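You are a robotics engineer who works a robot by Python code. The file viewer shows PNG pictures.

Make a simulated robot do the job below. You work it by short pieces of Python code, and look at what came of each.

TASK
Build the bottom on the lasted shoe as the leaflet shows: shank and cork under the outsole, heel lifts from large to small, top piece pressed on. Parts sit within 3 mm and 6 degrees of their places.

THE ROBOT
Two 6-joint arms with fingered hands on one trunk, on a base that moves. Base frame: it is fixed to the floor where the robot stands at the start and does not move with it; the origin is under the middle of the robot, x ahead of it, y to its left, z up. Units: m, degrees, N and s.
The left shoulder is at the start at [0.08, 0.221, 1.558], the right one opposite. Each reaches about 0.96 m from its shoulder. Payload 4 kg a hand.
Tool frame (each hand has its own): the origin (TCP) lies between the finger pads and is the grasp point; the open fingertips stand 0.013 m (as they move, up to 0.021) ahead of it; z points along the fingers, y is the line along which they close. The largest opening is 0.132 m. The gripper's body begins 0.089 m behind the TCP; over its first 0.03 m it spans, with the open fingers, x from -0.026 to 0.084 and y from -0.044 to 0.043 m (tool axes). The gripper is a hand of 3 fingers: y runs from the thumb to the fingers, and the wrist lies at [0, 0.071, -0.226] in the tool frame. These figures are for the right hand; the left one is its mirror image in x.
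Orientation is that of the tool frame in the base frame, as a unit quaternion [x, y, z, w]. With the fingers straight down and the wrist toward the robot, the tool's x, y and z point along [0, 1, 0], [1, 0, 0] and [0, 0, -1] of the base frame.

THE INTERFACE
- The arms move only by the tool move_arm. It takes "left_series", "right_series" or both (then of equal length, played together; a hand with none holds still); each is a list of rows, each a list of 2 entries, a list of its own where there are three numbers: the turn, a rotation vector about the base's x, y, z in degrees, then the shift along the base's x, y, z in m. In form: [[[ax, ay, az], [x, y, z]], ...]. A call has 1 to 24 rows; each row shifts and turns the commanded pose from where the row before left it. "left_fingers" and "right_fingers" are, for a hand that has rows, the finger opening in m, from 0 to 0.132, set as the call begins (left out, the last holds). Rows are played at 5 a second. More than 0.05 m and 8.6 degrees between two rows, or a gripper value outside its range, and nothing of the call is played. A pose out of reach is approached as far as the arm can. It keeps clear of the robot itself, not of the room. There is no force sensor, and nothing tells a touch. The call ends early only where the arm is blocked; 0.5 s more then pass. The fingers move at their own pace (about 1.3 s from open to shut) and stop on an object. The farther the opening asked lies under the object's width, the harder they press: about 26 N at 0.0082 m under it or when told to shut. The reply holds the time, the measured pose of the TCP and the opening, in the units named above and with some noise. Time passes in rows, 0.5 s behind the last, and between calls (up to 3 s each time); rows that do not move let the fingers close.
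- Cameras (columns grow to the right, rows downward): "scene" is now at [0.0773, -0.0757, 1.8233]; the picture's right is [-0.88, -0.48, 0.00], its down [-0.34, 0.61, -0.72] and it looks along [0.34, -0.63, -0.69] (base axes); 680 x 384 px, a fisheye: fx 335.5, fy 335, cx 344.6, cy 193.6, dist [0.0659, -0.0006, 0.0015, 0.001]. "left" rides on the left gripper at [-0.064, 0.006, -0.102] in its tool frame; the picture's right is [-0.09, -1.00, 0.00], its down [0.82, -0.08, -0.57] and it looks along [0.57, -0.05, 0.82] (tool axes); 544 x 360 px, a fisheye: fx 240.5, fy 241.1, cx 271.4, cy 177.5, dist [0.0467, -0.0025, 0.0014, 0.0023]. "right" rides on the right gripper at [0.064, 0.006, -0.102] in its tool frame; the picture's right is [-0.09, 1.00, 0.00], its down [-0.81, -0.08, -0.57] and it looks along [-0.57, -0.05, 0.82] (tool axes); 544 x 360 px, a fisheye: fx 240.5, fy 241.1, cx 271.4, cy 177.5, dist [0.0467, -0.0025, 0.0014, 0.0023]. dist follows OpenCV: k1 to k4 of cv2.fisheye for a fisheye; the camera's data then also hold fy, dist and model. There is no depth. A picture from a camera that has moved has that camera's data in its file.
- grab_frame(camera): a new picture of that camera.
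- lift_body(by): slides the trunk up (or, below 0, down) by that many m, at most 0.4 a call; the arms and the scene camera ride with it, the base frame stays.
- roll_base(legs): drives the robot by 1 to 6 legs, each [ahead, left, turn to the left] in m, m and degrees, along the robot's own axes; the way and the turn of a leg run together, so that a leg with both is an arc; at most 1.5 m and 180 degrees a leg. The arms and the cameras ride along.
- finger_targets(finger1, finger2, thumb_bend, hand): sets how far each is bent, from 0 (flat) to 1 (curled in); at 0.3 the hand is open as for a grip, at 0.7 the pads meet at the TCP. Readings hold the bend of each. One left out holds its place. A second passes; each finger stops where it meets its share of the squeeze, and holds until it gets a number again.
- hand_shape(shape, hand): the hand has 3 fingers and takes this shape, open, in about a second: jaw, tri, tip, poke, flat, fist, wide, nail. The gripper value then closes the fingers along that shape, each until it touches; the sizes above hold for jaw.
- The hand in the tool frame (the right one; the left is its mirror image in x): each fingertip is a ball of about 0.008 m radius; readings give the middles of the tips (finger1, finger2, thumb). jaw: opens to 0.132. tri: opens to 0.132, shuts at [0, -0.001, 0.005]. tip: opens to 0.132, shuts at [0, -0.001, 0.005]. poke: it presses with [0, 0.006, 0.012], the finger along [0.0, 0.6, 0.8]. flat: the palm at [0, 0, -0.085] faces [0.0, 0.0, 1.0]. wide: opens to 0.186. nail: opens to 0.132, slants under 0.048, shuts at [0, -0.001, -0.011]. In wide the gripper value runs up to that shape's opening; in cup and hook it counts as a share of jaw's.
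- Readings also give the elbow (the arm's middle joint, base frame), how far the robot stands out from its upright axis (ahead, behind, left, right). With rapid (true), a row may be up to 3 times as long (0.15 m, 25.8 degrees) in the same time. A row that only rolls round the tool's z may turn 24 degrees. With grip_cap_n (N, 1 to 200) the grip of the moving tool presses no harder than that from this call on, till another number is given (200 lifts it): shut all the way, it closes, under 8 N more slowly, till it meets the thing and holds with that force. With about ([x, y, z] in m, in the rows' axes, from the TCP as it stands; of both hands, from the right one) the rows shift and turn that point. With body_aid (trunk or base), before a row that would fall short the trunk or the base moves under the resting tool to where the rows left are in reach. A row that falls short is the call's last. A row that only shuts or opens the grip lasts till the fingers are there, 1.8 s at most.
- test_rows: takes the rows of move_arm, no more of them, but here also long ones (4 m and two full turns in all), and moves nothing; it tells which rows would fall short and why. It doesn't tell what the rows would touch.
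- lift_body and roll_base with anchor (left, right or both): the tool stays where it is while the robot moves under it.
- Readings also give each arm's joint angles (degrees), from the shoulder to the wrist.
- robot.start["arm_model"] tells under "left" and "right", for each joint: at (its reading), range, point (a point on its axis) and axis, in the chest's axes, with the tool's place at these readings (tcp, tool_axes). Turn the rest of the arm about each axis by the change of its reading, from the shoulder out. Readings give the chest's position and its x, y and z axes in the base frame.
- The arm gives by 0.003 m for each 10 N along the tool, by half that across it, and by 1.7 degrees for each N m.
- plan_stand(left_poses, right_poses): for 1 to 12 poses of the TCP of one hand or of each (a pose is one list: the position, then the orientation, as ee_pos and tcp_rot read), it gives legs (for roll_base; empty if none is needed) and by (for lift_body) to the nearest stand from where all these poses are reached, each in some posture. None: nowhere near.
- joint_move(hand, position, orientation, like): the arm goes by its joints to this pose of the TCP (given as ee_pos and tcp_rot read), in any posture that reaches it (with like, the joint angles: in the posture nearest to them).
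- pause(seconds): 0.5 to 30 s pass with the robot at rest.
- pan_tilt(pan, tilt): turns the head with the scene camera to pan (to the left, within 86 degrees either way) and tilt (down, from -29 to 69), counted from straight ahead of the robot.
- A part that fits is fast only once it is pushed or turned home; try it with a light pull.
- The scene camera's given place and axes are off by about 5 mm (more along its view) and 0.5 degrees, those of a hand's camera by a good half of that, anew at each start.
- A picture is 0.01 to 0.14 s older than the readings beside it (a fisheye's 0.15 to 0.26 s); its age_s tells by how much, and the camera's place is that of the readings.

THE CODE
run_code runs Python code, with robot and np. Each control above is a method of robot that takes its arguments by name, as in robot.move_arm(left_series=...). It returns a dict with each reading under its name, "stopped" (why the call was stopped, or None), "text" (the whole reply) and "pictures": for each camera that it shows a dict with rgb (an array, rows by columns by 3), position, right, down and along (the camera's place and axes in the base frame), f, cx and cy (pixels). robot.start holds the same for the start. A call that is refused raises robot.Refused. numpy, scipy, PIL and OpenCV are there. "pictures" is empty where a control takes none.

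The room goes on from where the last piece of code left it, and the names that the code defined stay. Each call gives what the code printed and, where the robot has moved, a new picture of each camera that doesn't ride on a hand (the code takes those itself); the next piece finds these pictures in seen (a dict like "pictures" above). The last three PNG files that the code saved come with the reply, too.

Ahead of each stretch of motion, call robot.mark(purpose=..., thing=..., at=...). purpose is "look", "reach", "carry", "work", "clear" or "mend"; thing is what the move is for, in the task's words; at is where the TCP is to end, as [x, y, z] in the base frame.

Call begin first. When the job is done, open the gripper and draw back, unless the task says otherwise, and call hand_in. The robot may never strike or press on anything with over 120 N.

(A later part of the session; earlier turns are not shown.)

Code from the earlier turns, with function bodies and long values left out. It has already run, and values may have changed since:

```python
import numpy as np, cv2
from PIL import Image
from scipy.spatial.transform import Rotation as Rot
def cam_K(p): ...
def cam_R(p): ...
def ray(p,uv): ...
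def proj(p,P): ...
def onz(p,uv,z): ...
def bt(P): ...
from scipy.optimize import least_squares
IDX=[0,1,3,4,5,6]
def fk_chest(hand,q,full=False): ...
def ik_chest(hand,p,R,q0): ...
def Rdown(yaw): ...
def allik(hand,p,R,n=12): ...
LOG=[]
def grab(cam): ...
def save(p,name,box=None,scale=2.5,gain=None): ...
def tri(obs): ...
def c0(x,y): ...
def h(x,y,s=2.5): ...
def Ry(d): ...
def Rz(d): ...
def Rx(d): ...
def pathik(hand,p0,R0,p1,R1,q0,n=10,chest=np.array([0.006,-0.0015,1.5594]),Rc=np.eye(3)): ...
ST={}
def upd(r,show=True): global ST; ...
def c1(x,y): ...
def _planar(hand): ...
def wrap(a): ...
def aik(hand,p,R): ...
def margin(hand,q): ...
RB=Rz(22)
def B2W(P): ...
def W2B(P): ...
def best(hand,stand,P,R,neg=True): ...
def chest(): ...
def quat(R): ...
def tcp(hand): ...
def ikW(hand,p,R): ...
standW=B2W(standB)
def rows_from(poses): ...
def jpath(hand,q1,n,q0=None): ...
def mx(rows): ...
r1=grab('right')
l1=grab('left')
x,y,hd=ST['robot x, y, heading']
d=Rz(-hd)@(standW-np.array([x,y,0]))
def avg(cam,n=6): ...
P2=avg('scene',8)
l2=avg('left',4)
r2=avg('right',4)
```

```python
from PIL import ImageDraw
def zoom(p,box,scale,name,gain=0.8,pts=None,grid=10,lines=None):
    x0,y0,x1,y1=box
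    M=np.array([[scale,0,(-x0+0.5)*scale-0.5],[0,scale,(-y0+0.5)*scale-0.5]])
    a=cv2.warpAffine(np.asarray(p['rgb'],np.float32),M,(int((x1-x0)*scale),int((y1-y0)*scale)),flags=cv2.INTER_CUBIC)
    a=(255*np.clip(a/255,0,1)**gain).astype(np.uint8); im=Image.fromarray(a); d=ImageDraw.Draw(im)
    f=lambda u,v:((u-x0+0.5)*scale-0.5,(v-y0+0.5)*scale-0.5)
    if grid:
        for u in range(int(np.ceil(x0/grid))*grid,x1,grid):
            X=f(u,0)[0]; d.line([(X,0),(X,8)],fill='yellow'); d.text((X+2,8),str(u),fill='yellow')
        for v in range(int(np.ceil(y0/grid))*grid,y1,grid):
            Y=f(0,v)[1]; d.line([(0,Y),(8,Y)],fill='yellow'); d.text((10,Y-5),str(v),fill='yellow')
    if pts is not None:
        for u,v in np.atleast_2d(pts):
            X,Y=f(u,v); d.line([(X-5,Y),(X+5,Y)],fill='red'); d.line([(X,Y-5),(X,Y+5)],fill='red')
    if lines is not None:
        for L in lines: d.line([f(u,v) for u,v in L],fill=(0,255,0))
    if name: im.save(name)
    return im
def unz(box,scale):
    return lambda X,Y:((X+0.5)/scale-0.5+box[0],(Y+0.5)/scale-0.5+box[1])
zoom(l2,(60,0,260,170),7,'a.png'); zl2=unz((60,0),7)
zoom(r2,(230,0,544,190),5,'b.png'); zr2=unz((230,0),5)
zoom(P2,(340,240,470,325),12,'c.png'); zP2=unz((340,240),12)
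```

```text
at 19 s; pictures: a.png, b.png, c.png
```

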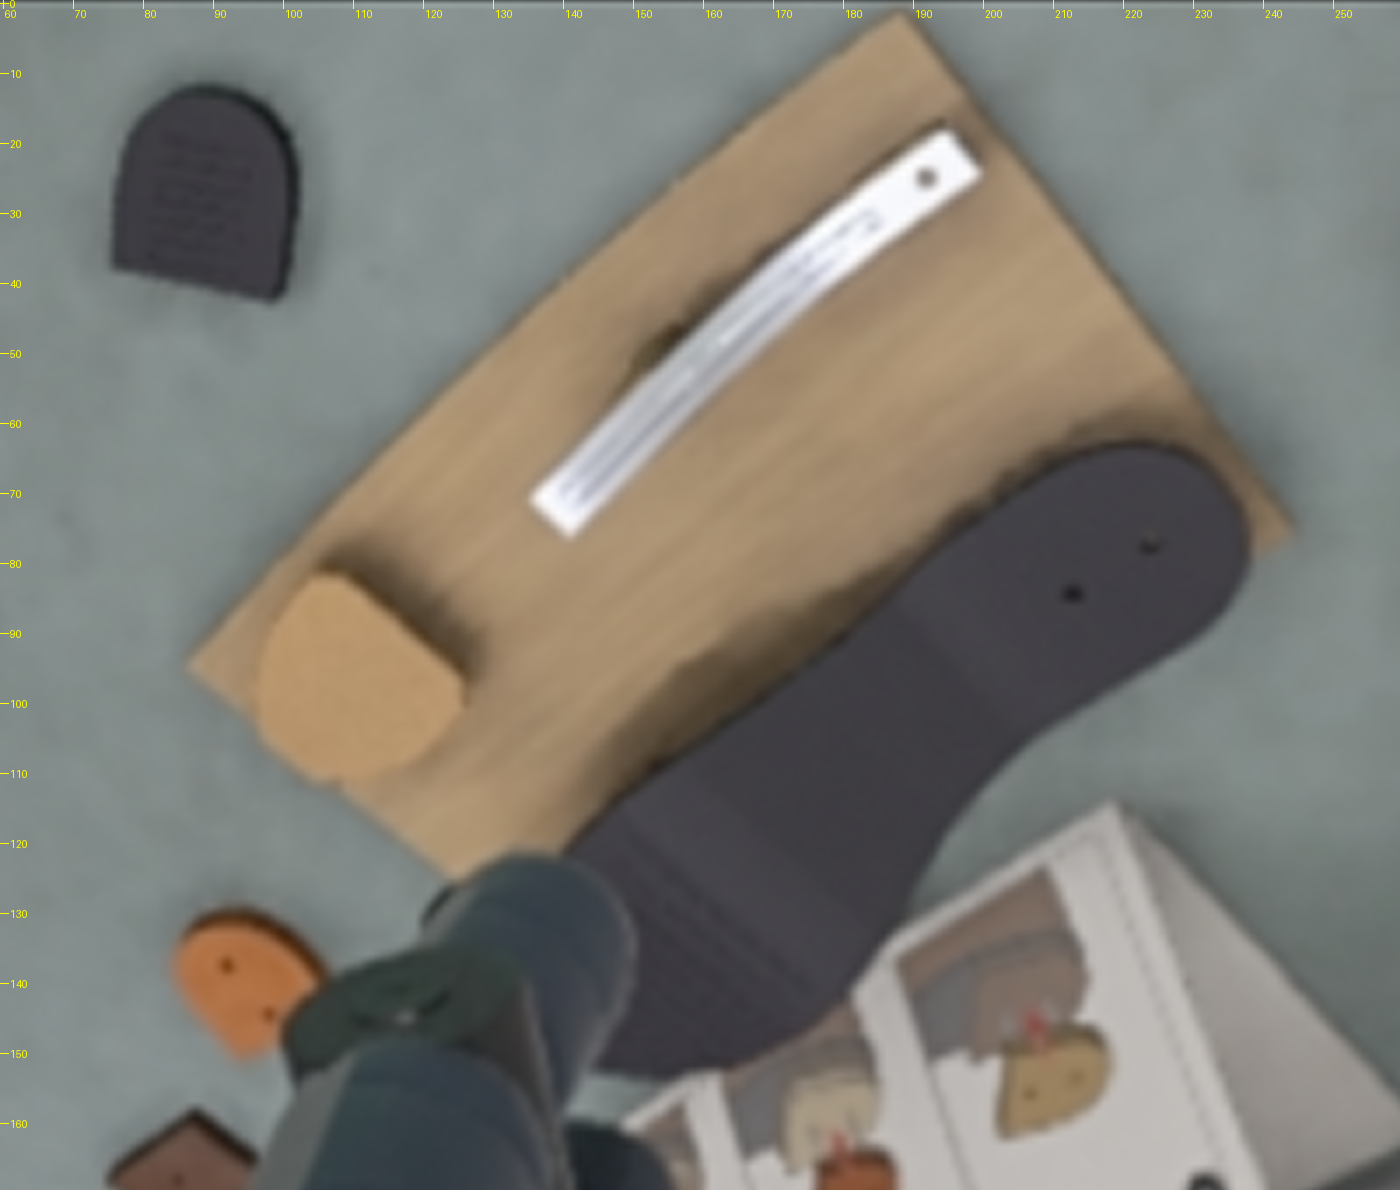

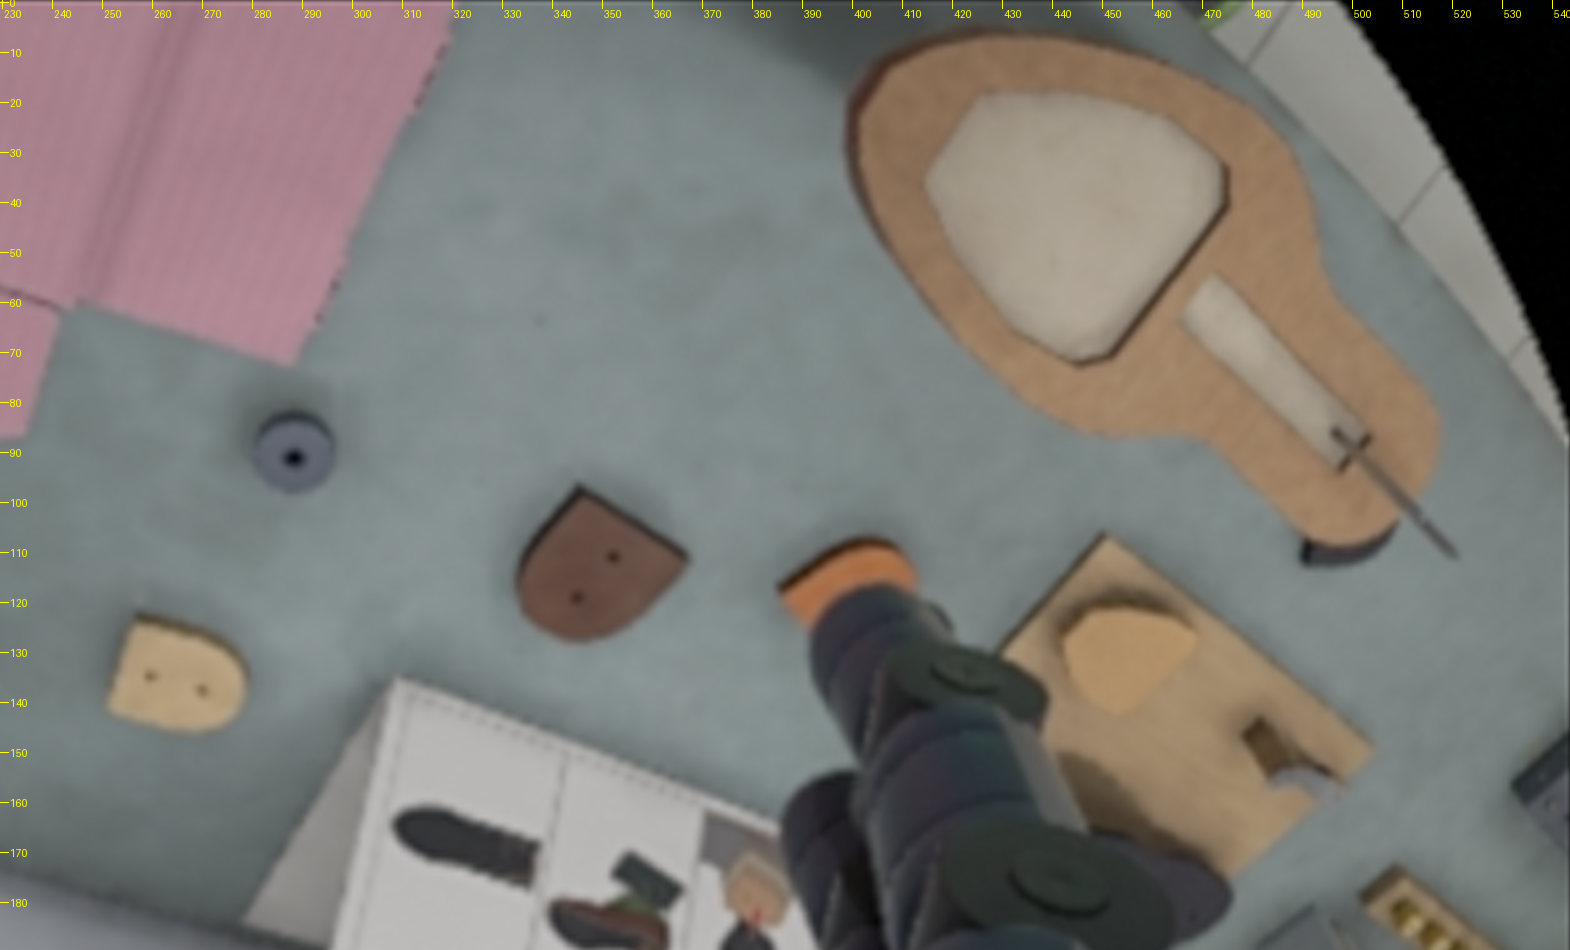

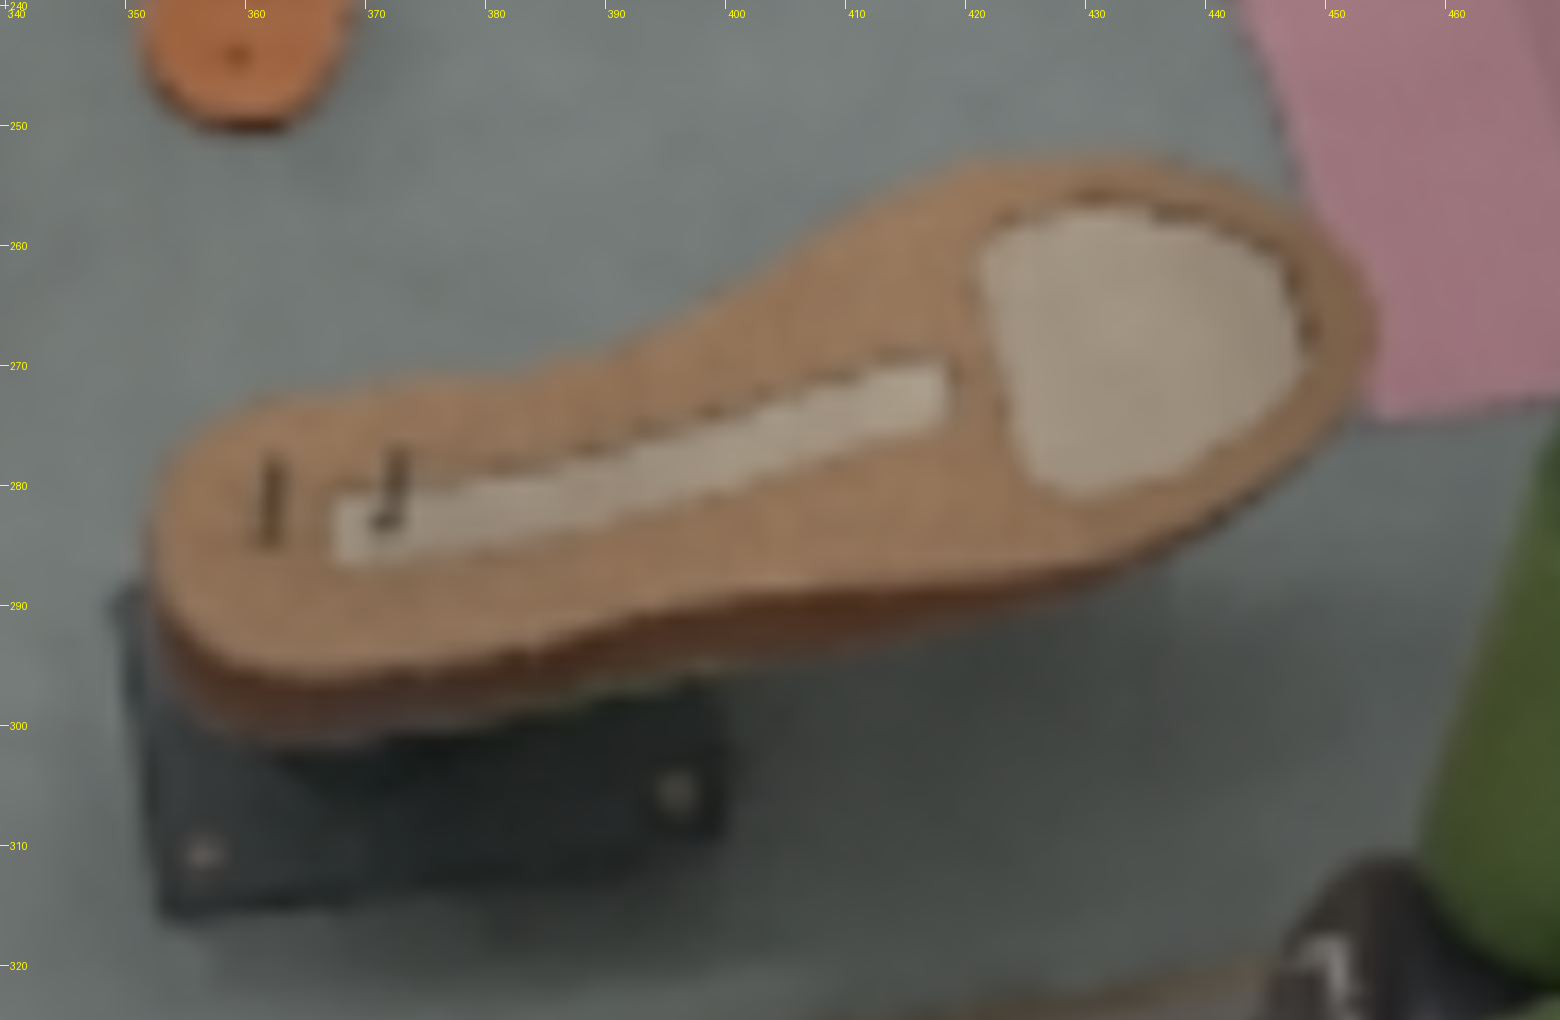

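```python
zoom(P2,(235,200,345,315),12,'a.png'); 
zoom(P2,(340,170,460,260),12,'b.png')
zoom(l2,(0,20,140,230),6,'c.png')
```

```text
at 19 s; pictures: a.png, b.png, c.png
```

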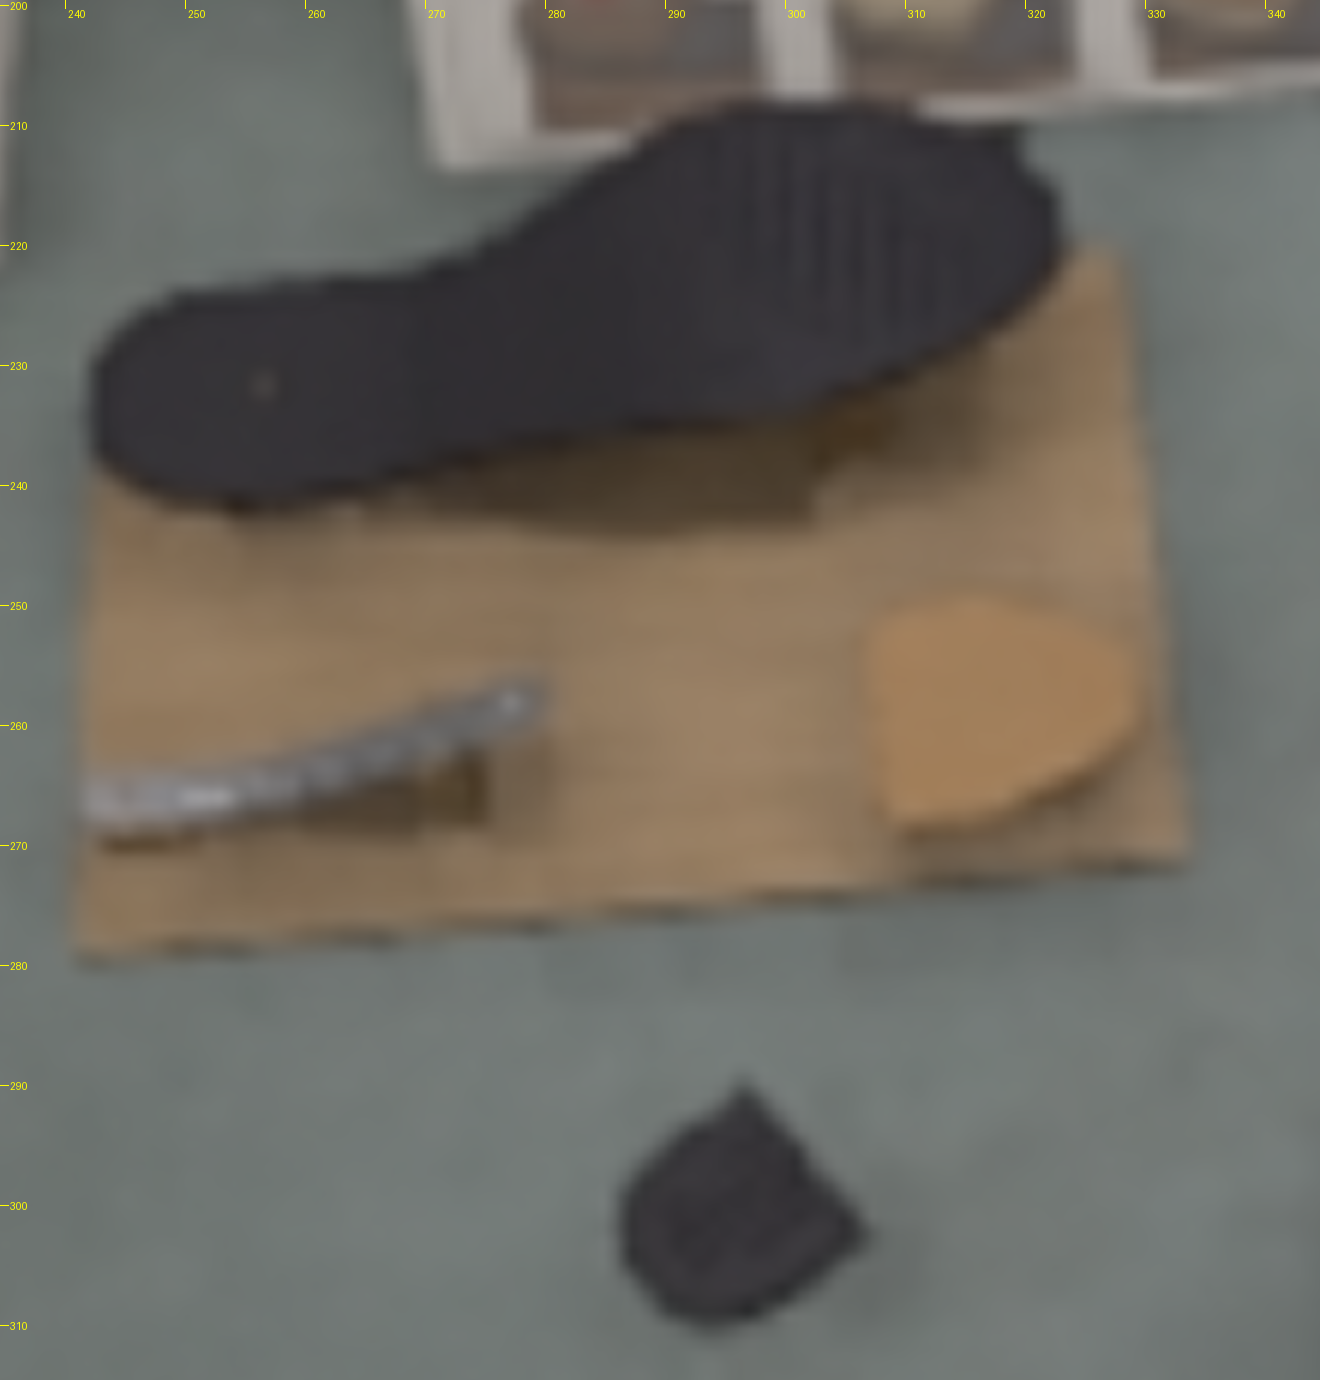

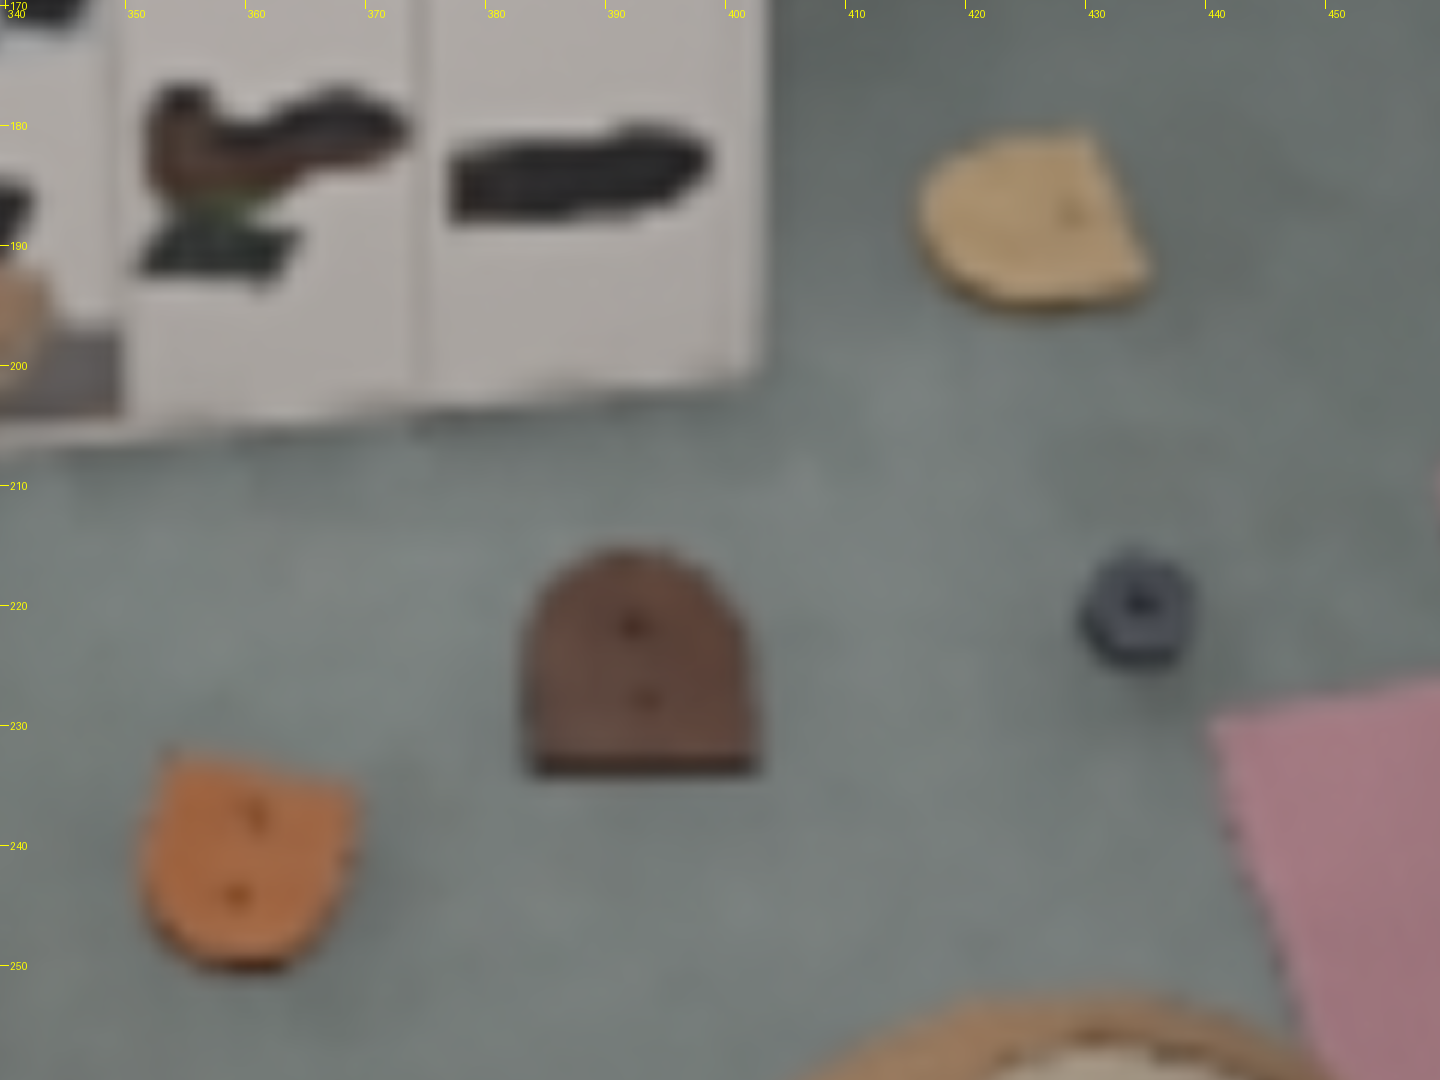

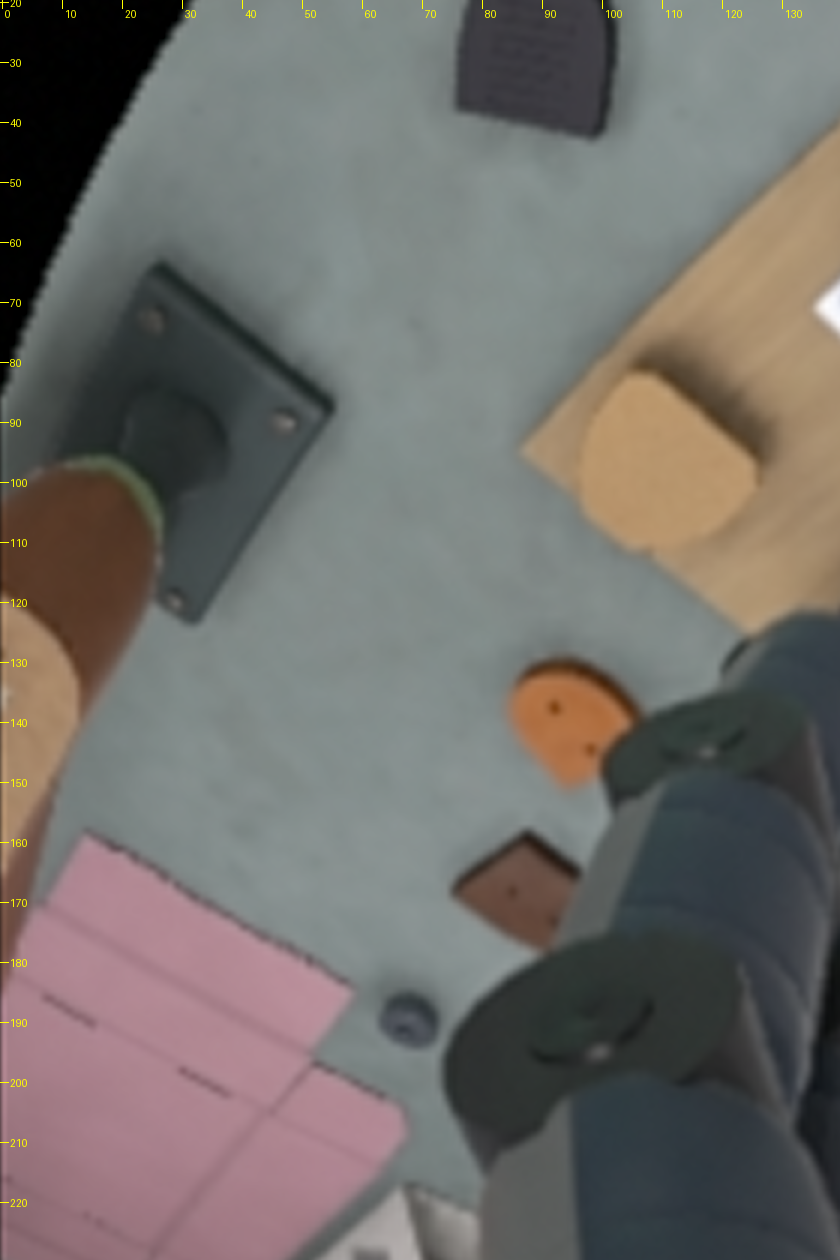

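```python
PICS={'P2':P2,'l2':l2,'r2':r2}
OBS={}
def ob(pic,d,f=None,sig=0.5):
    for k,v in d.items():
        s=sig
        if len(v)==3: s=v[2]; v=v[:2]
        OBS[(pic,k)]=(np.array(f(*v) if f else v,float),s)
ob('l2',dict(shH=(926,178,.25),sh0n=(945,128),sh0f=(983,173),sh1n=(529,497),sh1f=(569,540),soH0=(1151,546,.3),soH1=(1073,594,.3),trNL=(900,8,1),trNR=(186,666,.7),trFL=(1297,528,1),tpA=(277,300,.7),tpB=(111,265,.7),orH0=(227,965,.3),orH1=(269,1015,.3),lfBL=(1115,800,1),ckNL=(327,573,1),ckFL=(463,683,1)),zl2)
ob('l2',dict(brH1=(513,892),brCl=(529,838,.7),brCr=(453,891,.7),nut=(410,1027),pink=(354,991,.7),boltNL=(152,320,.7)),unz((0,20),6))
ob('r2',dict(tnH1=(150,676,.3),tnH0=(202,690,.3),nut=(294,457,.3),brH1=(613,556,.3),brH0=(577,597,.3),brCl=(689,558),brCr=(581,490),pink=(293,366),lfBR=(398,677,1),trNR=(1106,535,.7),trNL=(1376,750,1),tnCn=(136,617,.7),tnCf=(106,708,.7),
   sl1n=(1216,273,.7),sl1f=(1178,317,.7),pin0t=(1456,556,.7),pin1t=(1418,515,1.5),pin1b=(1334,430,.7),cvA=(925,184,.8),cvB=(980,95,.8)),zr2)
ob('P2',dict(sh0n=(84,822,.7),sh0f=(86,775,.7),sh1n=(550,718,.7),sh1f=(545,677,.7),soH1=(264,385),trNL=(72,960,.7),trNR=(1192,857,.7),tpA=(745,1078),tpB=(872,1235),lfBL=(435,170,1),ckNL=(888,815,1),ckFL=(868,625,1)),unz((235,200),12))
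ob('P2',dict(orH0=(237,895),orH1=(256,815),brH0=(632,626),brH1=(647,698),brCl=(525,757),brCr=(762,755),nut=(1139,602),pink=(1208,718),tnH1=(1072,213),tnCn=(1152,277,.7),tnCf=(1092,130,.7),lfBR=(762,378,1)),unz((340,170),12))
ob('P2',dict(boltNL=(204,853),sl1n=(950,425,.7),sl1f=(948,360,.7),pin0t=(275,456,.7),pin1t=(399,447,.7),pin1b=(391,523,.7),cvA=(1285,265,1),cvB=(1310,365,1)),zP2)
def corrected(p,m,d=None):
    q=dict(p); R=cam_R(p); v=m if d is None else m+d
    q['position']=p['position']+R@v[:3]; R2=R@Rot.from_rotvec(v[3:]).as_matrix(); q['right'],q['down'],q['along']=R2.T
    return q
MOUNT={c:np.zeros(6) for c in('scene','left','right')}; DP={}; PT={}
def C(name):
    p=PICS[name] if isinstance(name,str) else name
    return corrected(p,MOUNT[p['cam']],DP.get(name) if isinstance(name,str) else None)
EXTRA=[]
def BA(sp=0.0004,sr=0.06,verbose=True):
    names=sorted({k for (_,k) in OBS if sum(1 for (_,k2) in OBS if k2==k)>=2}); pics=sorted({p for (p,_) in OBS})
    cams=['scene','left','right']
    for k in names:
        if k not in PT: PT[k]=W2B(tri([(C(p),OBS[(p,k2)][0]) for (p,k2) in OBS if k2==k])[0])
    x0=np.r_[np.concatenate([MOUNT[c] for c in cams]),np.concatenate([DP.get(p,np.zeros(6)) for p in pics]),np.concatenate([PT[k] for k in names])]
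    ni={k:i for i,k in enumerate(names)}; o=18+6*len(pics)
    per={p:[(ni[k],OBS[(pp,k)][0],OBS[(pp,k)][1],k) for (pp,k) in OBS if pp==p and k in ni] for p in pics}
    arr={p:(np.array([a[0] for a in v],int),np.array([a[1] for a in v]),np.array([a[2] for a in v])) for p,v in per.items()}
    sm=np.r_[[0.005]*3,[np.radians(0.5)]*3,([0.003]*3+[np.radians(0.3)]*3)*2]; sd=np.array([sp]*3+[np.radians(sr)]*3)
    def f(x):
        XB=x[o:].reshape(-1,3); X=B2W(XB); res=[x[:18]/sm]
        for j,p in enumerate(pics):
            ci=cams.index(PICS[p]['cam']); d=x[18+6*j:24+6*j]; res.append(d/sd/PICS[p].get('loose',1))
            if len(arr[p][0])==0: continue
            e=(proj(corrected(PICS[p],x[6*ci:6*ci+6],d),X[arr[p][0]])-arr[p][1])/arr[p][2][:,None]
            n=np.linalg.norm(e,axis=1,keepdims=True); e=e*np.sqrt(2*(np.sqrt(1+(n/2)**2)-1))*2/np.maximum(n,1e-9)
            res.append(e.ravel())
        for g in EXTRA: res.append(np.atleast_1d(g(lambda k:XB[ni[k]],{c:x[6*i:6*i+6] for i,c in enumerate(cams)})))
        return np.concatenate(res)
    s=least_squares(f,x0,x_scale=0.001,method='lm' if len(f(x0))>len(x0) else 'trf'); x=s.x
    cov=np.linalg.pinv(s.jac.T@s.jac); sdv=np.sqrt(np.diag(cov))
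    for i,c in enumerate(cams): MOUNT[c]=x[6*i:6*i+6]
    for j,p in enumerate(pics): DP[p]=x[18+6*j:24+6*j]
    for k,i in ni.items(): PT[k]=x[o+3*i:o+3*i+3]
    print('cost',2*s.cost,'dof',len(s.fun)-len(x))
    for i,c in enumerate(cams): print(c,'mm',(MOUNT[c][:3]*1000).round(1),'deg',np.degrees(MOUNT[c][3:]).round(2),'+-',(sdv[6*i:6*i+3]*1000).round(1),np.degrees(sdv[6*i+3:6*i+6]).round(2))
    if verbose:
      for k,i in ni.items():
        if verbose is True or k in verbose:
            print(f'{k:7s}',PT[k],'+-',(sdv[o+3*i:o+3*i+3]*1000).round(1),{p:round(float(np.linalg.norm(proj(C(p),B2W(PT[k]))[0]-OBS[(p,k)][0])),1) for p in pics if (p,k) in OBS})
BA()
```

```text
cost 17.560571889510445 dof 46
scene mm [3.7 1.4 2.3] deg [-0.22  0.48 -0.64] +- [4.1 3.9 3.5] [0.25 0.26 0.23]
left mm [ 1.1 -1.   0.2] deg [0.03 0.08 0.04] +- [2.8 2.6 2.5] [0.27 0.25 0.23]
right mm [-0.1  1.3 -1.1] deg [-0.11 -0.02  0.29] +- [2.8 2.6 2.5] [0.25 0.25 0.24]
boltNL  [ 0.1136 -1.2968  0.8153] +- [2.8 3.1 4.7] {'P2': 0.1, 'l2': 0.1}
brCl    [ 0.343  -1.4126  0.8046] +- [3.3 3.1 4.6] {'P2': 0.4, 'l2': 0.3, 'r2': 0.3}
brCr    [ 0.3345 -1.471   0.8068] +- [3.3 3.1 4.8] {'P2': 0.4, 'l2': 0.2, 'r2': 0.3}
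brH0    [ 0.3789 -1.4463  0.8071] +- [3.7 3.2 5.1] {'P2': 0.5, 'r2': 0.1}
brH1    [ 0.3537 -1.4446  0.8096] +- [3.3 3.1 4.6] {'P2': 0.2, 'l2': 0.1, 'r2': 0.1}
ckFL    [ 0.2963 -1.1795  0.8248] +- [3.5 3.9 6.1] {'P2': 0.5, 'l2': 0.3}
ckNL    [ 0.2486 -1.1811  0.8246] +- [3.3 3.8 5.9] {'P2': 0.1, 'l2': 0.0}
cvA     [ 0.1589 -1.5131  0.971 ] +- [2.6 3.2 4.4] {'P2': 0.9, 'r2': 0.2}
cvB     [ 0.1365 -1.5131  0.9694] +- [2.5 3.2 4.3] {'P2': 0.4, 'r2': 0.1}
lfBL    [ 0.4504 -1.0741  0.8066] +- [5.7 3.9 8.1] {'P2': 0.1, 'l2': 0.1}
lfBR    [ 0.4483 -1.4965  0.8096] +- [5.9 3.7 7.7] {'P2': 0.2, 'r2': 0.1}
nut     [ 0.3646 -1.5796  0.8123] +- [3.6 3.3 5.1] {'P2': 0.1, 'l2': 0.2, 'r2': 0.1}
orH0    [ 0.3109 -1.3332  0.8105] +- [3.1 3.3 4.6] {'P2': 0.2, 'l2': 0.1}
orH1    [ 0.3332 -1.3413  0.8103] +- [3.2 3.4 4.7] {'P2': 0.0, 'l2': 0.0}
pin0t   [ 0.1414 -1.3071  0.9786] +- [2.6 3.1 3.6] {'P2': 0.6, 'r2': 0.3}
pin1b   [ 0.1415 -1.3329  0.9346] +- [2.6 3.1 3.8] {'P2': 0.4, 'r2': 0.2}
pin1t   [ 0.1419 -1.3306  0.9768] +- [2.8 3.1 4. ] {'P2': 0.1, 'r2': 0.4}
pink    [ 0.3338 -1.5926  0.8019] +- [3.6 3.4 5.4] {'P2': 0.1, 'l2': 0.1, 'r2': 0.1}
sh0f    [ 0.2788 -0.9897  0.819 ] +- [3.1 3.2 6.6] {'P2': 0.1, 'l2': 0.0}
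sh0n    [ 0.265  -0.9898  0.8211] +- [3.  3.2 6.5] {'P2': 0.4, 'l2': 0.1}
sh1f    [ 0.2787 -1.1074  0.8566] +- [2.9 3.3 4.9] {'P2': 0.7, 'l2': 0.2}
sh1n    [ 0.2654 -1.1072  0.8557] +- [2.9 3.2 4.9] {'P2': 0.4, 'l2': 0.1}
sl1f    [ 0.1479 -1.4397  0.9728] +- [2.5 3.1 3.6] {'P2': 0.6, 'r2': 0.3}
sl1n    [ 0.1341 -1.4376  0.9713] +- [2.5 3.  3.6] {'P2': 0.1, 'r2': 0.1}
soH1    [ 0.3768 -1.0347  0.8294] +- [3.6 3.2 5.5] {'P2': 0.1, 'l2': 0.0}
tnCf    [ 0.5189 -1.6103  0.8104] +- [6.8 3.8 7.8] {'P2': 0.1, 'r2': 0.0}
tnCn    [ 0.465  -1.6126  0.8098] +- [6.2 3.7 7.8] {'P2': 0.6, 'r2': 0.4}
tnH1    [ 0.4927 -1.5971  0.8098] +- [5.5 3.5 6.4] {'P2': 0.3, 'r2': 0.1}
tpA     [ 0.1925 -1.1426  0.8094] +- [2.9 3.1 4.8] {'P2': 0.2, 'l2': 0.2}
tpB     [ 0.1541 -1.1689  0.8061] +- [2.8 3.1 4.7] {'P2': 0.1, 'l2': 0.2}
trNL    [ 0.2385 -0.9843  0.8047] +- [3.1 3.3 5.6] {'P2': 0.3, 'l2': 0.3, 'r2': 0.3}
trNR    [ 0.2394 -1.2512  0.8041] +- [2.9 3.2 4.4] {'P2': 0.3, 'l2': 0.1, 'r2': 0.2}
at 19 s; pictures: none, as the robot has not moved
```

```python
def onplaneB(p,uv,n,c):
    d=W2B(ray(p,uv)); o=W2B(p['position']); n=np.array(n,float); t=(c-o@n)/(d@n); return o+d*t[:,None]
near=[zl2(*a) for a in [(945,128),(880,172),(820,217),(760,268),(700,324),(640,384),(580,446),(529,497)]]
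far=[zl2(*a) for a in [(983,173),(920,215),(860,260),(800,310),(740,367),(680,427),(620,490),(569,540)]]
print(onplaneB(C('l2'),near,[1,0,0],0.2652)); print(onplaneB(C('l2'),far,[1,0,0],0.2788))
print('hole',onplaneB(C('l2'),OBS[('l2','shH')][0],[1,0,0],0.272))
print('sole holes',onplaneB(C('l2'),[OBS[('l2','soH0')][0],OBS[('l2','soH1')][0]],[0,0,1],0.8294))
def circ3(c,r,n=60,axis=None):
    axis=np.array(axis,float)/np.linalg.norm(axis); u=np.cross(axis,[0.3,0.5,0.8]); u/=np.linalg.norm(u); v=np.cross(axis,u); t=np.linspace(0,2*np.pi,n)
    return c+r*(np.outer(np.cos(t),u)+np.outer(np.sin(t),v))
def tipcircles(p,hand,st=None,r=0.008):
    st=st or p['st']; P=np.array(st[hand+'_ee_pos']); R=Rot.from_quat(st[hand+'_tcp_rot']).as_matrix()
    return [proj(p,circ3(P+R@np.array(t),r,axis=P+R@np.array(t)-p['position'])) for t in st[hand+'_fingertips']]
for nm,hnd,fn in(('l2','left','a.png'),('r2','right','b.png')):
    p=PICS[nm]; zoom(p,(100,100,460,220),4.5,fn,gain=0.6,lines=tipcircles(C(nm),hnd))
    P,R=tcp(hnd); print(hnd,R.T@(p['position']-P),R.T@p['along'],R.T@p['right'])
```

```text
[[ 0.2652 -0.9902  0.819 ]
 [ 0.2652 -1.0087  0.8156]
 [ 0.2652 -1.0261  0.8156]
 [ 0.2652 -1.0431  0.8207]
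 [ 0.2652 -1.0596  0.8293]
 [ 0.2652 -1.0756  0.8399]
 [ 0.2652 -1.0918  0.8503]
 [ 0.2652 -1.1071  0.8559]]
[[ 0.2788 -0.9897  0.8189]
 [ 0.2788 -1.0077  0.8164]
 [ 0.2788 -1.025   0.8174]
 [ 0.2788 -1.0422  0.8218]
 [ 0.2788 -1.0588  0.8311]
 [ 0.2788 -1.0752  0.8413]
 [ 0.2788 -1.0916  0.8523]
 [ 0.2788 -1.1071  0.8574]]
hole [[ 0.272  -1.0005  0.8193]]
sole holes [[ 0.3772 -1.011   0.8294]
 [ 0.3769 -1.0347  0.8294]]
left [-0.0633  0.0057 -0.1026] [ 0.5739 -0.0532  0.8172] [-0.093  -0.9957  0.0004]
right [ 0.0635  0.0062 -0.1014] [-0.5728 -0.0546  0.8179] [-0.0923  0.9957  0.0019]
at 19 s; pictures: a.png, b.png
```

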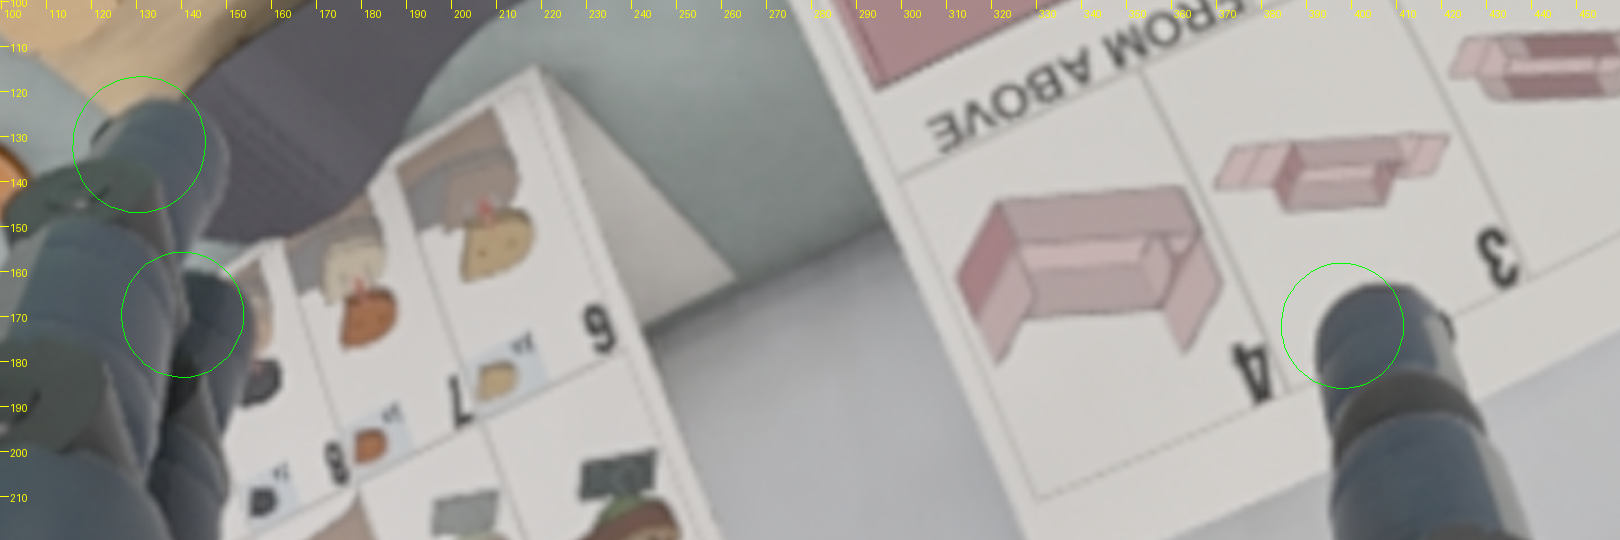

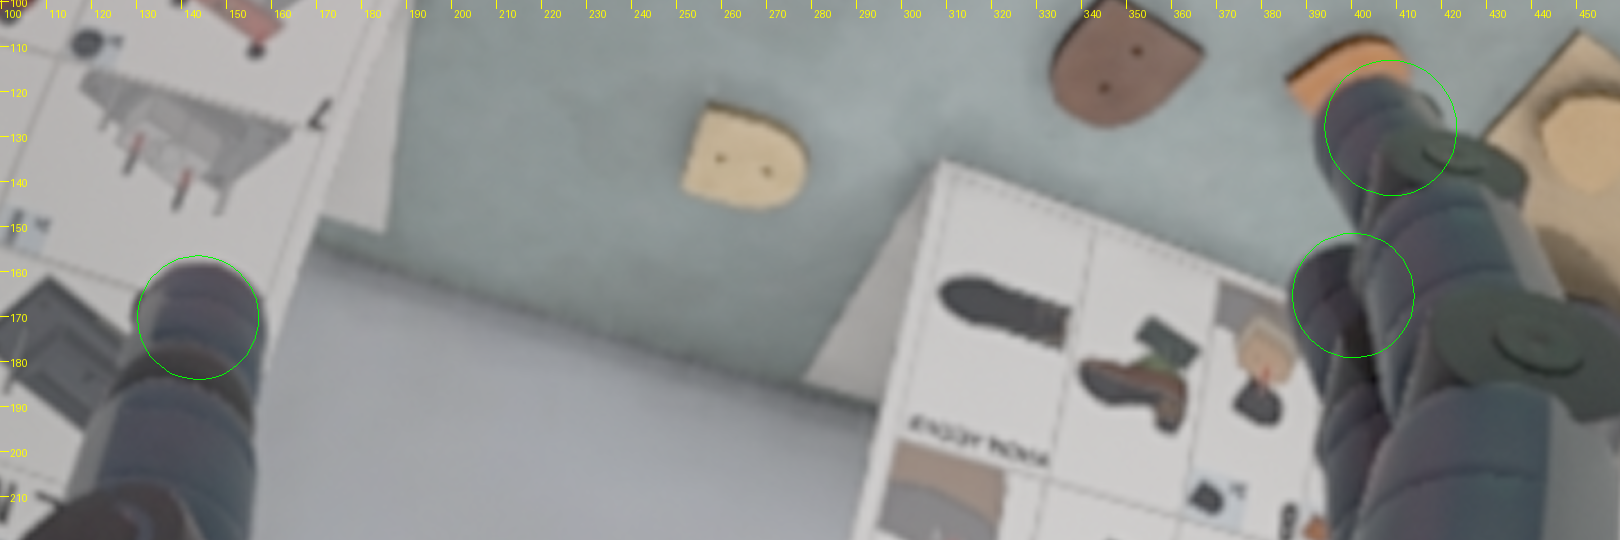

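```python
def ikB(hand,P,R,st=None):
    q=ikW(hand,B2W(P),RB@R); return None if q is None else (q.round(0).tolist(),round(margin(hand,q),1))
for tilt in (0,10,17,22,27):
    R=Rx(-tilt)@Rdown(180)
    print(tilt,[ikB('left',P,R) for P in ([0.272,-1.045,0.825],[0.272,-1.01,0.92],[0.1415,-1.377,1.0])])
print(W2B(tcp('left')[0]),W2B(tcp('right')[0]))
```

```text
0 [([-10.0, -2.0, 0.0, 96.0, -7.0, -54.0, -169.0], np.float64(3.2)), ([-4.0, -2.0, 0.0, 112.0, -2.0, -70.0, -176.0], np.float64(-4.3)), ([-60.0, 16.0, 0.0, 104.0, -34.0, -95.0, -131.0], np.float64(19.9))]
10 [([-4.0, -3.0, 0.0, 97.0, 7.0, -53.0, -176.0], np.float64(-3.5)), ([2.0, -2.0, 0.0, 111.0, 10.0, -69.0, -179.0], np.float64(-7.0)), ([-57.0, 11.0, 0.0, 110.0, -28.0, -89.0, -127.0], np.float64(25.9))]
17 [([1.0, -3.0, 0.0, 96.0, 17.0, -52.0, 179.0], np.float64(-7.4)), ([6.0, -2.0, 0.0, 110.0, 19.0, -69.0, 179.0], np.float64(-7.1)), ([-55.0, 7.0, 0.0, 114.0, -23.0, -84.0, -125.0], np.float64(31.1))]
22 [([3.0, -3.0, 0.0, 94.0, 25.0, -53.0, 176.0], np.float64(-3.8)), ([9.0, -1.0, 0.0, 109.0, 25.0, -69.0, 178.0], np.float64(-5.7)), ([-54.0, 5.0, 0.0, 116.0, -20.0, -80.0, -123.0], np.float64(31.5))]
27 [([6.0, -2.0, 0.0, 92.0, 32.0, -53.0, 172.0], np.float64(-0.2)), ([12.0, -1.0, 0.0, 107.0, 31.0, -69.0, 176.0], np.float64(-4.3)), ([-52.0, 2.0, 0.0, 117.0, -17.0, -75.0, -121.0], np.float64(29.9))]
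[ 0.2873 -0.9344  1.1368] [ 0.2325 -1.6282  1.1386]
at 19 s; pictures: none, as the robot has not moved
```

```python
def ikS(hand,P,R,zc,Y=-1.2078,X=-0.2352):
    q=best(hand,(X+0.003,Y,0.5,zc),P,R); return None if q is None else (q[IDX].round(0).astype(int).tolist(),round(float(margin(hand,q))))
for zc in (1.44,1.40,1.36):
  for tilt in (15,22):
    R=Rx(-tilt)@Rdown(180)
    print(zc,tilt,[ikS('right',P,R,zc) for P in ([0.272,-1.045,0.822],[0.377,-1.075,0.835],[0.1415,-1.377,1.02],[0.1415,-1.377,0.94])])
  print('  brown',[ikS('right',P,Rdown(y),zc) for P,y in (([0.365,-1.445,0.813],82),([0.365,-1.445,0.9],82),([0.1415,-1.325,1.02],180),([0.1415,-1.325,0.95],180))])
  print('  cork',[ikS('left',P,Rx(8)@Rdown(180),zc) for P in ([0.275,-1.21,0.825],[0.145,-1.48,0.975],[0.145,-1.48,1.03])])
```

```text
1.44 15 [([-50, 34, 44, -43, -66, -120], 42), None, ([-25, -13, 139, -27, -92, -169], 3), ([-25, -19, 129, -28, -78, -162], 10)]
1.44 22 [([-52, 43, 26, -49, -66, -115], 24), None, ([-30, -12, 136, -35, -94, -170], 2), ([-30, -17, 126, -36, -81, -161], 11)]
  brown [([-5, 26, 56, -39, -93, -75], 22), ([-5, 24, 74, -40, -105, -85], 10), ([-24, -13, 140, -15, -90, -161], 7), ([-24, -18, 132, -16, -77, -157], 15)]
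  cork [([-36, 10, 82, -31, -63, -141], 31), ([-67, 33, 72, -39, -92, -123], 23), ([-67, 35, 78, -40, -98, -128], 17)]
1.4 15 [([-50, 31, 55, -41, -72, -126], 43), ([-41, 45, 33, -42, -60, -128], 31), ([-25, -9, 143, -28, -99, -173], -1), ([-25, -16, 134, -27, -85, -166], 6)]
1.4 22 [([-52, 37, 44, -46, -74, -125], 41), None, ([-30, -8, 141, -36, -100, -175], -3), ([-30, -15, 132, -35, -87, -165], 7)]
  brown [([-5, 24, 65, -39, -99, -80], 16), ([-5, 25, 80, -42, -110, -89], 5), ([-24, -8, 144, -16, -98, -163], 3), ([-24, -16, 137, -15, -84, -159], 10)]
  cork [([-36, 10, 88, -29, -69, -144], 28), ([-67, 34, 77, -40, -96, -127], 19), ([-67, 37, 81, -40, -102, -131], 13)]
1.36 15 [([-50, 30, 63, -40, -78, -131], 37), ([-41, 42, 46, -39, -67, -135], 37), ([-25, -3, 147, -29, -107, -178], -6), ([-25, -13, 139, -27, -92, -169], 3)]
1.36 22 [([-52, 35, 54, -44, -80, -131], 35), ([-43, 48, 32, -45, -67, -131], 30), ([-30, -3, 144, -37, -107, -180], -8), ([-30, -12, 136, -35, -94, -170], 2)]
  brown [([-5, 24, 73, -40, -104, -84], 11), ([-5, 26, 84, -43, -114, -94], 1), ([-24, -2, 148, -16, -107, -166], -1), ([-24, -12, 141, -15, -92, -162], 6)]
  cork [([-36, 10, 94, -28, -75, -148], 24), ([-67, 36, 80, -40, -101, -130], 14), ([-67, 40, 84, -41, -106, -135], 9)]
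at 19 s; pictures: none, as the robot has not moved
```

```python
def marg(hand,stand,P,R):
    q=best(hand,stand,P,R)
    if q is None: return -50,None
    m=min(margin(hand,q),(q[3]-25)*1.0)
    return m,q
def job(hand,stand,poses):
    ms=[marg(hand,stand,P,R) for P,R in poses]
    if any(q is None for _,q in ms): return -50
    if len({np.sign(q[6]) for _,q in ms})>1: return -20
    return min(m for m,_ in ms)
def pp(pick,Rp,place,Rq,up=0.07): 
    return [(pick,Rp),(np.add(pick,[0,0,0.08]),Rp),(np.add(place,[0,0,up]),Rq),(place,Rq)]
Rs=Rx(-18)@Rdown(180); Rk=Rx(8)@Rdown(180)
JOBS=dict(shank=pp([0.272,-1.045,0.822],Rs,[0.1415,-1.377,0.94],Rs),cork=pp([0.275,-1.21,0.825],Rk,[0.145,-1.48,0.975],Rk,0.04),sole=pp([0.377,-1.075,0.835],Rs,[0.1415,-1.372,0.95],Rs),
 brown=pp([0.357,-1.445,0.813],Rdown(82),[0.1415,-1.328,0.955],Rdown(180),0.055),tan=pp([0.493,-1.595,0.813],Rdown(178),[0.1415,-1.328,0.965],Rdown(180),0.045),
 orange=pp([0.33,-1.34,0.813],Rdown(250),[0.1415,-1.328,0.975],Rdown(180),0.035),top=pp([0.167,-1.147,0.813],Rdown(214),[0.1415,-1.328,0.985],Rdown(180),0.03))
res=[]
for X in (-0.30,-0.265,-0.235,-0.20):
  for Y in np.arange(-0.95,-1.62,-0.04):
    for zc in (1.32,1.38,1.44,1.50):
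        st=(X,Y,0,zc); res.append((st,{(k,hn):job(hn,st,v) for k,v in JOBS.items() for hn in('left','right')}))
def top(keys,n=5):
    sc=[(min(max(d[(k,'left')],d[(k,'right')]) for k in keys),st,{k:('L' if d[(k,'left')]>d[(k,'right')] else 'R',round(max(d[(k,'left')],d[(k,'right')]))) for k in keys}) for st,d in res]
    sc.sort(key=lambda a:-a[0])
    print(keys)
    for s in sc[:n]: print('  ',round(s[0]),np.round(s[1],3),s[2])
top(['shank','cork','sole']); top(['brown','tan','orange','top']); top(['brown','tan']); top(['orange','top']); top(['shank','cork','sole','brown']);top(['tan','orange','top']); top(list(JOBS))
```

```text
['shank', 'cork', 'sole']
   13 [-0.2  -1.11  0.    1.38] {'shank': ('L', 13), 'cork': ('L', 18), 'sole': ('L', 13)}
   12 [-0.2  -1.07  0.    1.32] {'shank': ('L', 16), 'cork': ('L', 12), 'sole': ('L', 15)}
   12 [-0.2  -1.11  0.    1.32] {'shank': ('L', 14), 'cork': ('L', 12), 'sole': ('L', 12)}
   12 [-0.235 -1.11   0.     1.32 ] {'shank': ('L', 12), 'cork': ('L', 16), 'sole': ('L', 13)}
   12 [-0.2  -1.11  0.    1.44] {'shank': ('L', 12), 'cork': ('L', 16), 'sole': ('L', 12)}
['brown', 'tan', 'orange', 'top']
   0 [-0.265 -1.43   0.     1.38 ] {'brown': ('R', 0), 'tan': ('R', 1), 'orange': ('L', 8), 'top': ('R', 12)}
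   0 [-0.2  -1.47  0.    1.44] {'brown': ('R', 0), 'tan': ('R', 7), 'orange': ('L', 3), 'top': ('R', 15)}
   -1 [-0.2  -1.43  0.    1.44] {'brown': ('R', -1), 'tan': ('R', 2), 'orange': ('L', 5), 'top': ('R', 15)}
   -2 [-0.235 -1.43   0.     1.44 ] {'brown': ('R', -2), 'tan': ('R', 2), 'orange': ('L', 9), 'top': ('R', 18)}
   -2 [-0.3  -1.43  0.    1.32] {'brown': ('R', -2), 'tan': ('R', 0), 'orange': ('L', 4), 'top': ('R', 6)}
['brown', 'tan']
   1 [-0.2  -1.59  0.    1.44] {'brown': ('L', 1), 'tan': ('R', 4)}
   0 [-0.265 -1.43   0.     1.38 ] {'brown': ('R', 0), 'tan': ('R', 1)}
   0 [-0.2  -1.47  0.    1.44] {'brown': ('R', 0), 'tan': ('R', 7)}
   -1 [-0.2  -1.43  0.    1.44] {'brown': ('R', -1), 'tan': ('R', 2)}
   -1 [-0.235 -1.59   0.     1.38 ] {'brown': ('L', -1), 'tan': ('R', 7)}
['orange', 'top']
   18 [-0.2  -1.35  0.    1.5 ] {'orange': ('L', 18), 'top': ('R', 22)}
   17 [-0.265 -1.35   0.     1.44 ] {'orange': ('L', 17), 'top': ('L', 19)}
   17 [-0.235 -0.99   0.     1.5  ] {'orange': ('R', 17), 'top': ('L', 24)}
   16 [-0.235 -0.95   0.     1.5  ] {'orange': ('R', 16), 'top': ('R', 19)}
   16 [-0.235 -1.39   0.     1.5  ] {'orange': ('L', 16), 'top': ('R', 22)}
['shank', 'cork', 'sole', 'brown']
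   3 [-0.2  -1.19  0.    1.44] {'shank': ('R', 4), 'cork': ('L', 17), 'sole': ('R', 4), 'brown': ('R', 3)}
   2 [-0.2  -1.15  0.    1.5 ] {'shank': ('R', 2), 'cork': ('L', 23), 'sole': ('L', 3), 'brown': ('R', 4)}
   1 [-0.2  -1.15  0.    1.44] {'shank': ('L', 3), 'cork': ('L', 20), 'sole': ('L', 6), 'brown': ('R', 1)}
   0 [-0.235 -1.15   0.     1.44 ] {'shank': ('L', 2), 'cork': ('L', 23), 'sole': ('L', 4), 'brown': ('R', 0)}
   0 [-0.265 -1.19   0.     1.32 ] {'shank': ('L', 0), 'cork': ('L', 11), 'sole': ('L', 2), 'brown': ('R', 1)}
['tan', 'orange', 'top']
   3 [-0.265 -1.47   0.     1.38 ] {'tan': ('R', 5), 'orange': ('L', 3), 'top': ('R', 12)}
   3 [-0.2  -1.47  0.    1.44] {'tan': ('R', 7), 'orange': ('L', 3), 'top': ('R', 15)}
   2 [-0.235 -1.47   0.     1.44 ] {'tan': ('R', 2), 'orange': ('L', 7), 'top': ('R', 16)}
   2 [-0.235 -1.43   0.     1.44 ] {'tan': ('R', 2), 'orange': ('L', 9), 'top': ('R', 18)}
   2 [-0.2  -1.43  0.    1.44] {'tan': ('R', 2), 'orange': ('L', 5), 'top': ('R', 15)}
['shank', 'cork', 'sole', 'brown', 'tan', 'orange', 'top']
   -20 [-0.3  -1.23  0.    1.32] {'shank': ('L', -6), 'cork': ('L', 11), 'sole': ('L', -3), 'brown': ('R', 2), 'tan': ('R', -20), 'orange': ('R', -20), 'top': ('L', 6)}
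   -20 [-0.3  -1.27  0.    1.32] {'shank': ('L', -20), 'cork': ('L', 8), 'sole': ('L', -8), 'brown': ('R', 0), 'tan': ('R', -20), 'orange': ('L', 6), 'top': ('L', 5)}
   -20 [-0.3  -1.31  0.    1.32] {'shank': ('L', -20), 'cork': ('L', 4), 'sole': ('L', -20), 'brown': ('R', -2), 'tan': ('R', -20), 'orange': ('L', 5), 'top': ('L', 5)}
   -20 [-0.3  -1.35  0.    1.32] {'shank': ('L', -20), 'cork': ('R', 5), 'sole': ('L', -20), 'brown': ('R', -3), 'tan': ('R', -8), 'orange': ('L', 5), 'top': ('R', 5)}
   -20 [-0.3  -1.39  0.    1.32] {'shank': ('L', -20), 'cork': ('R', 6), 'sole': ('L', -20), 'brown': ('R', -3), 'tan': ('R', -4), 'orange': ('L', 5), 'top': ('R', 5)}
at 19 s; pictures: none, as the robot has not moved
```

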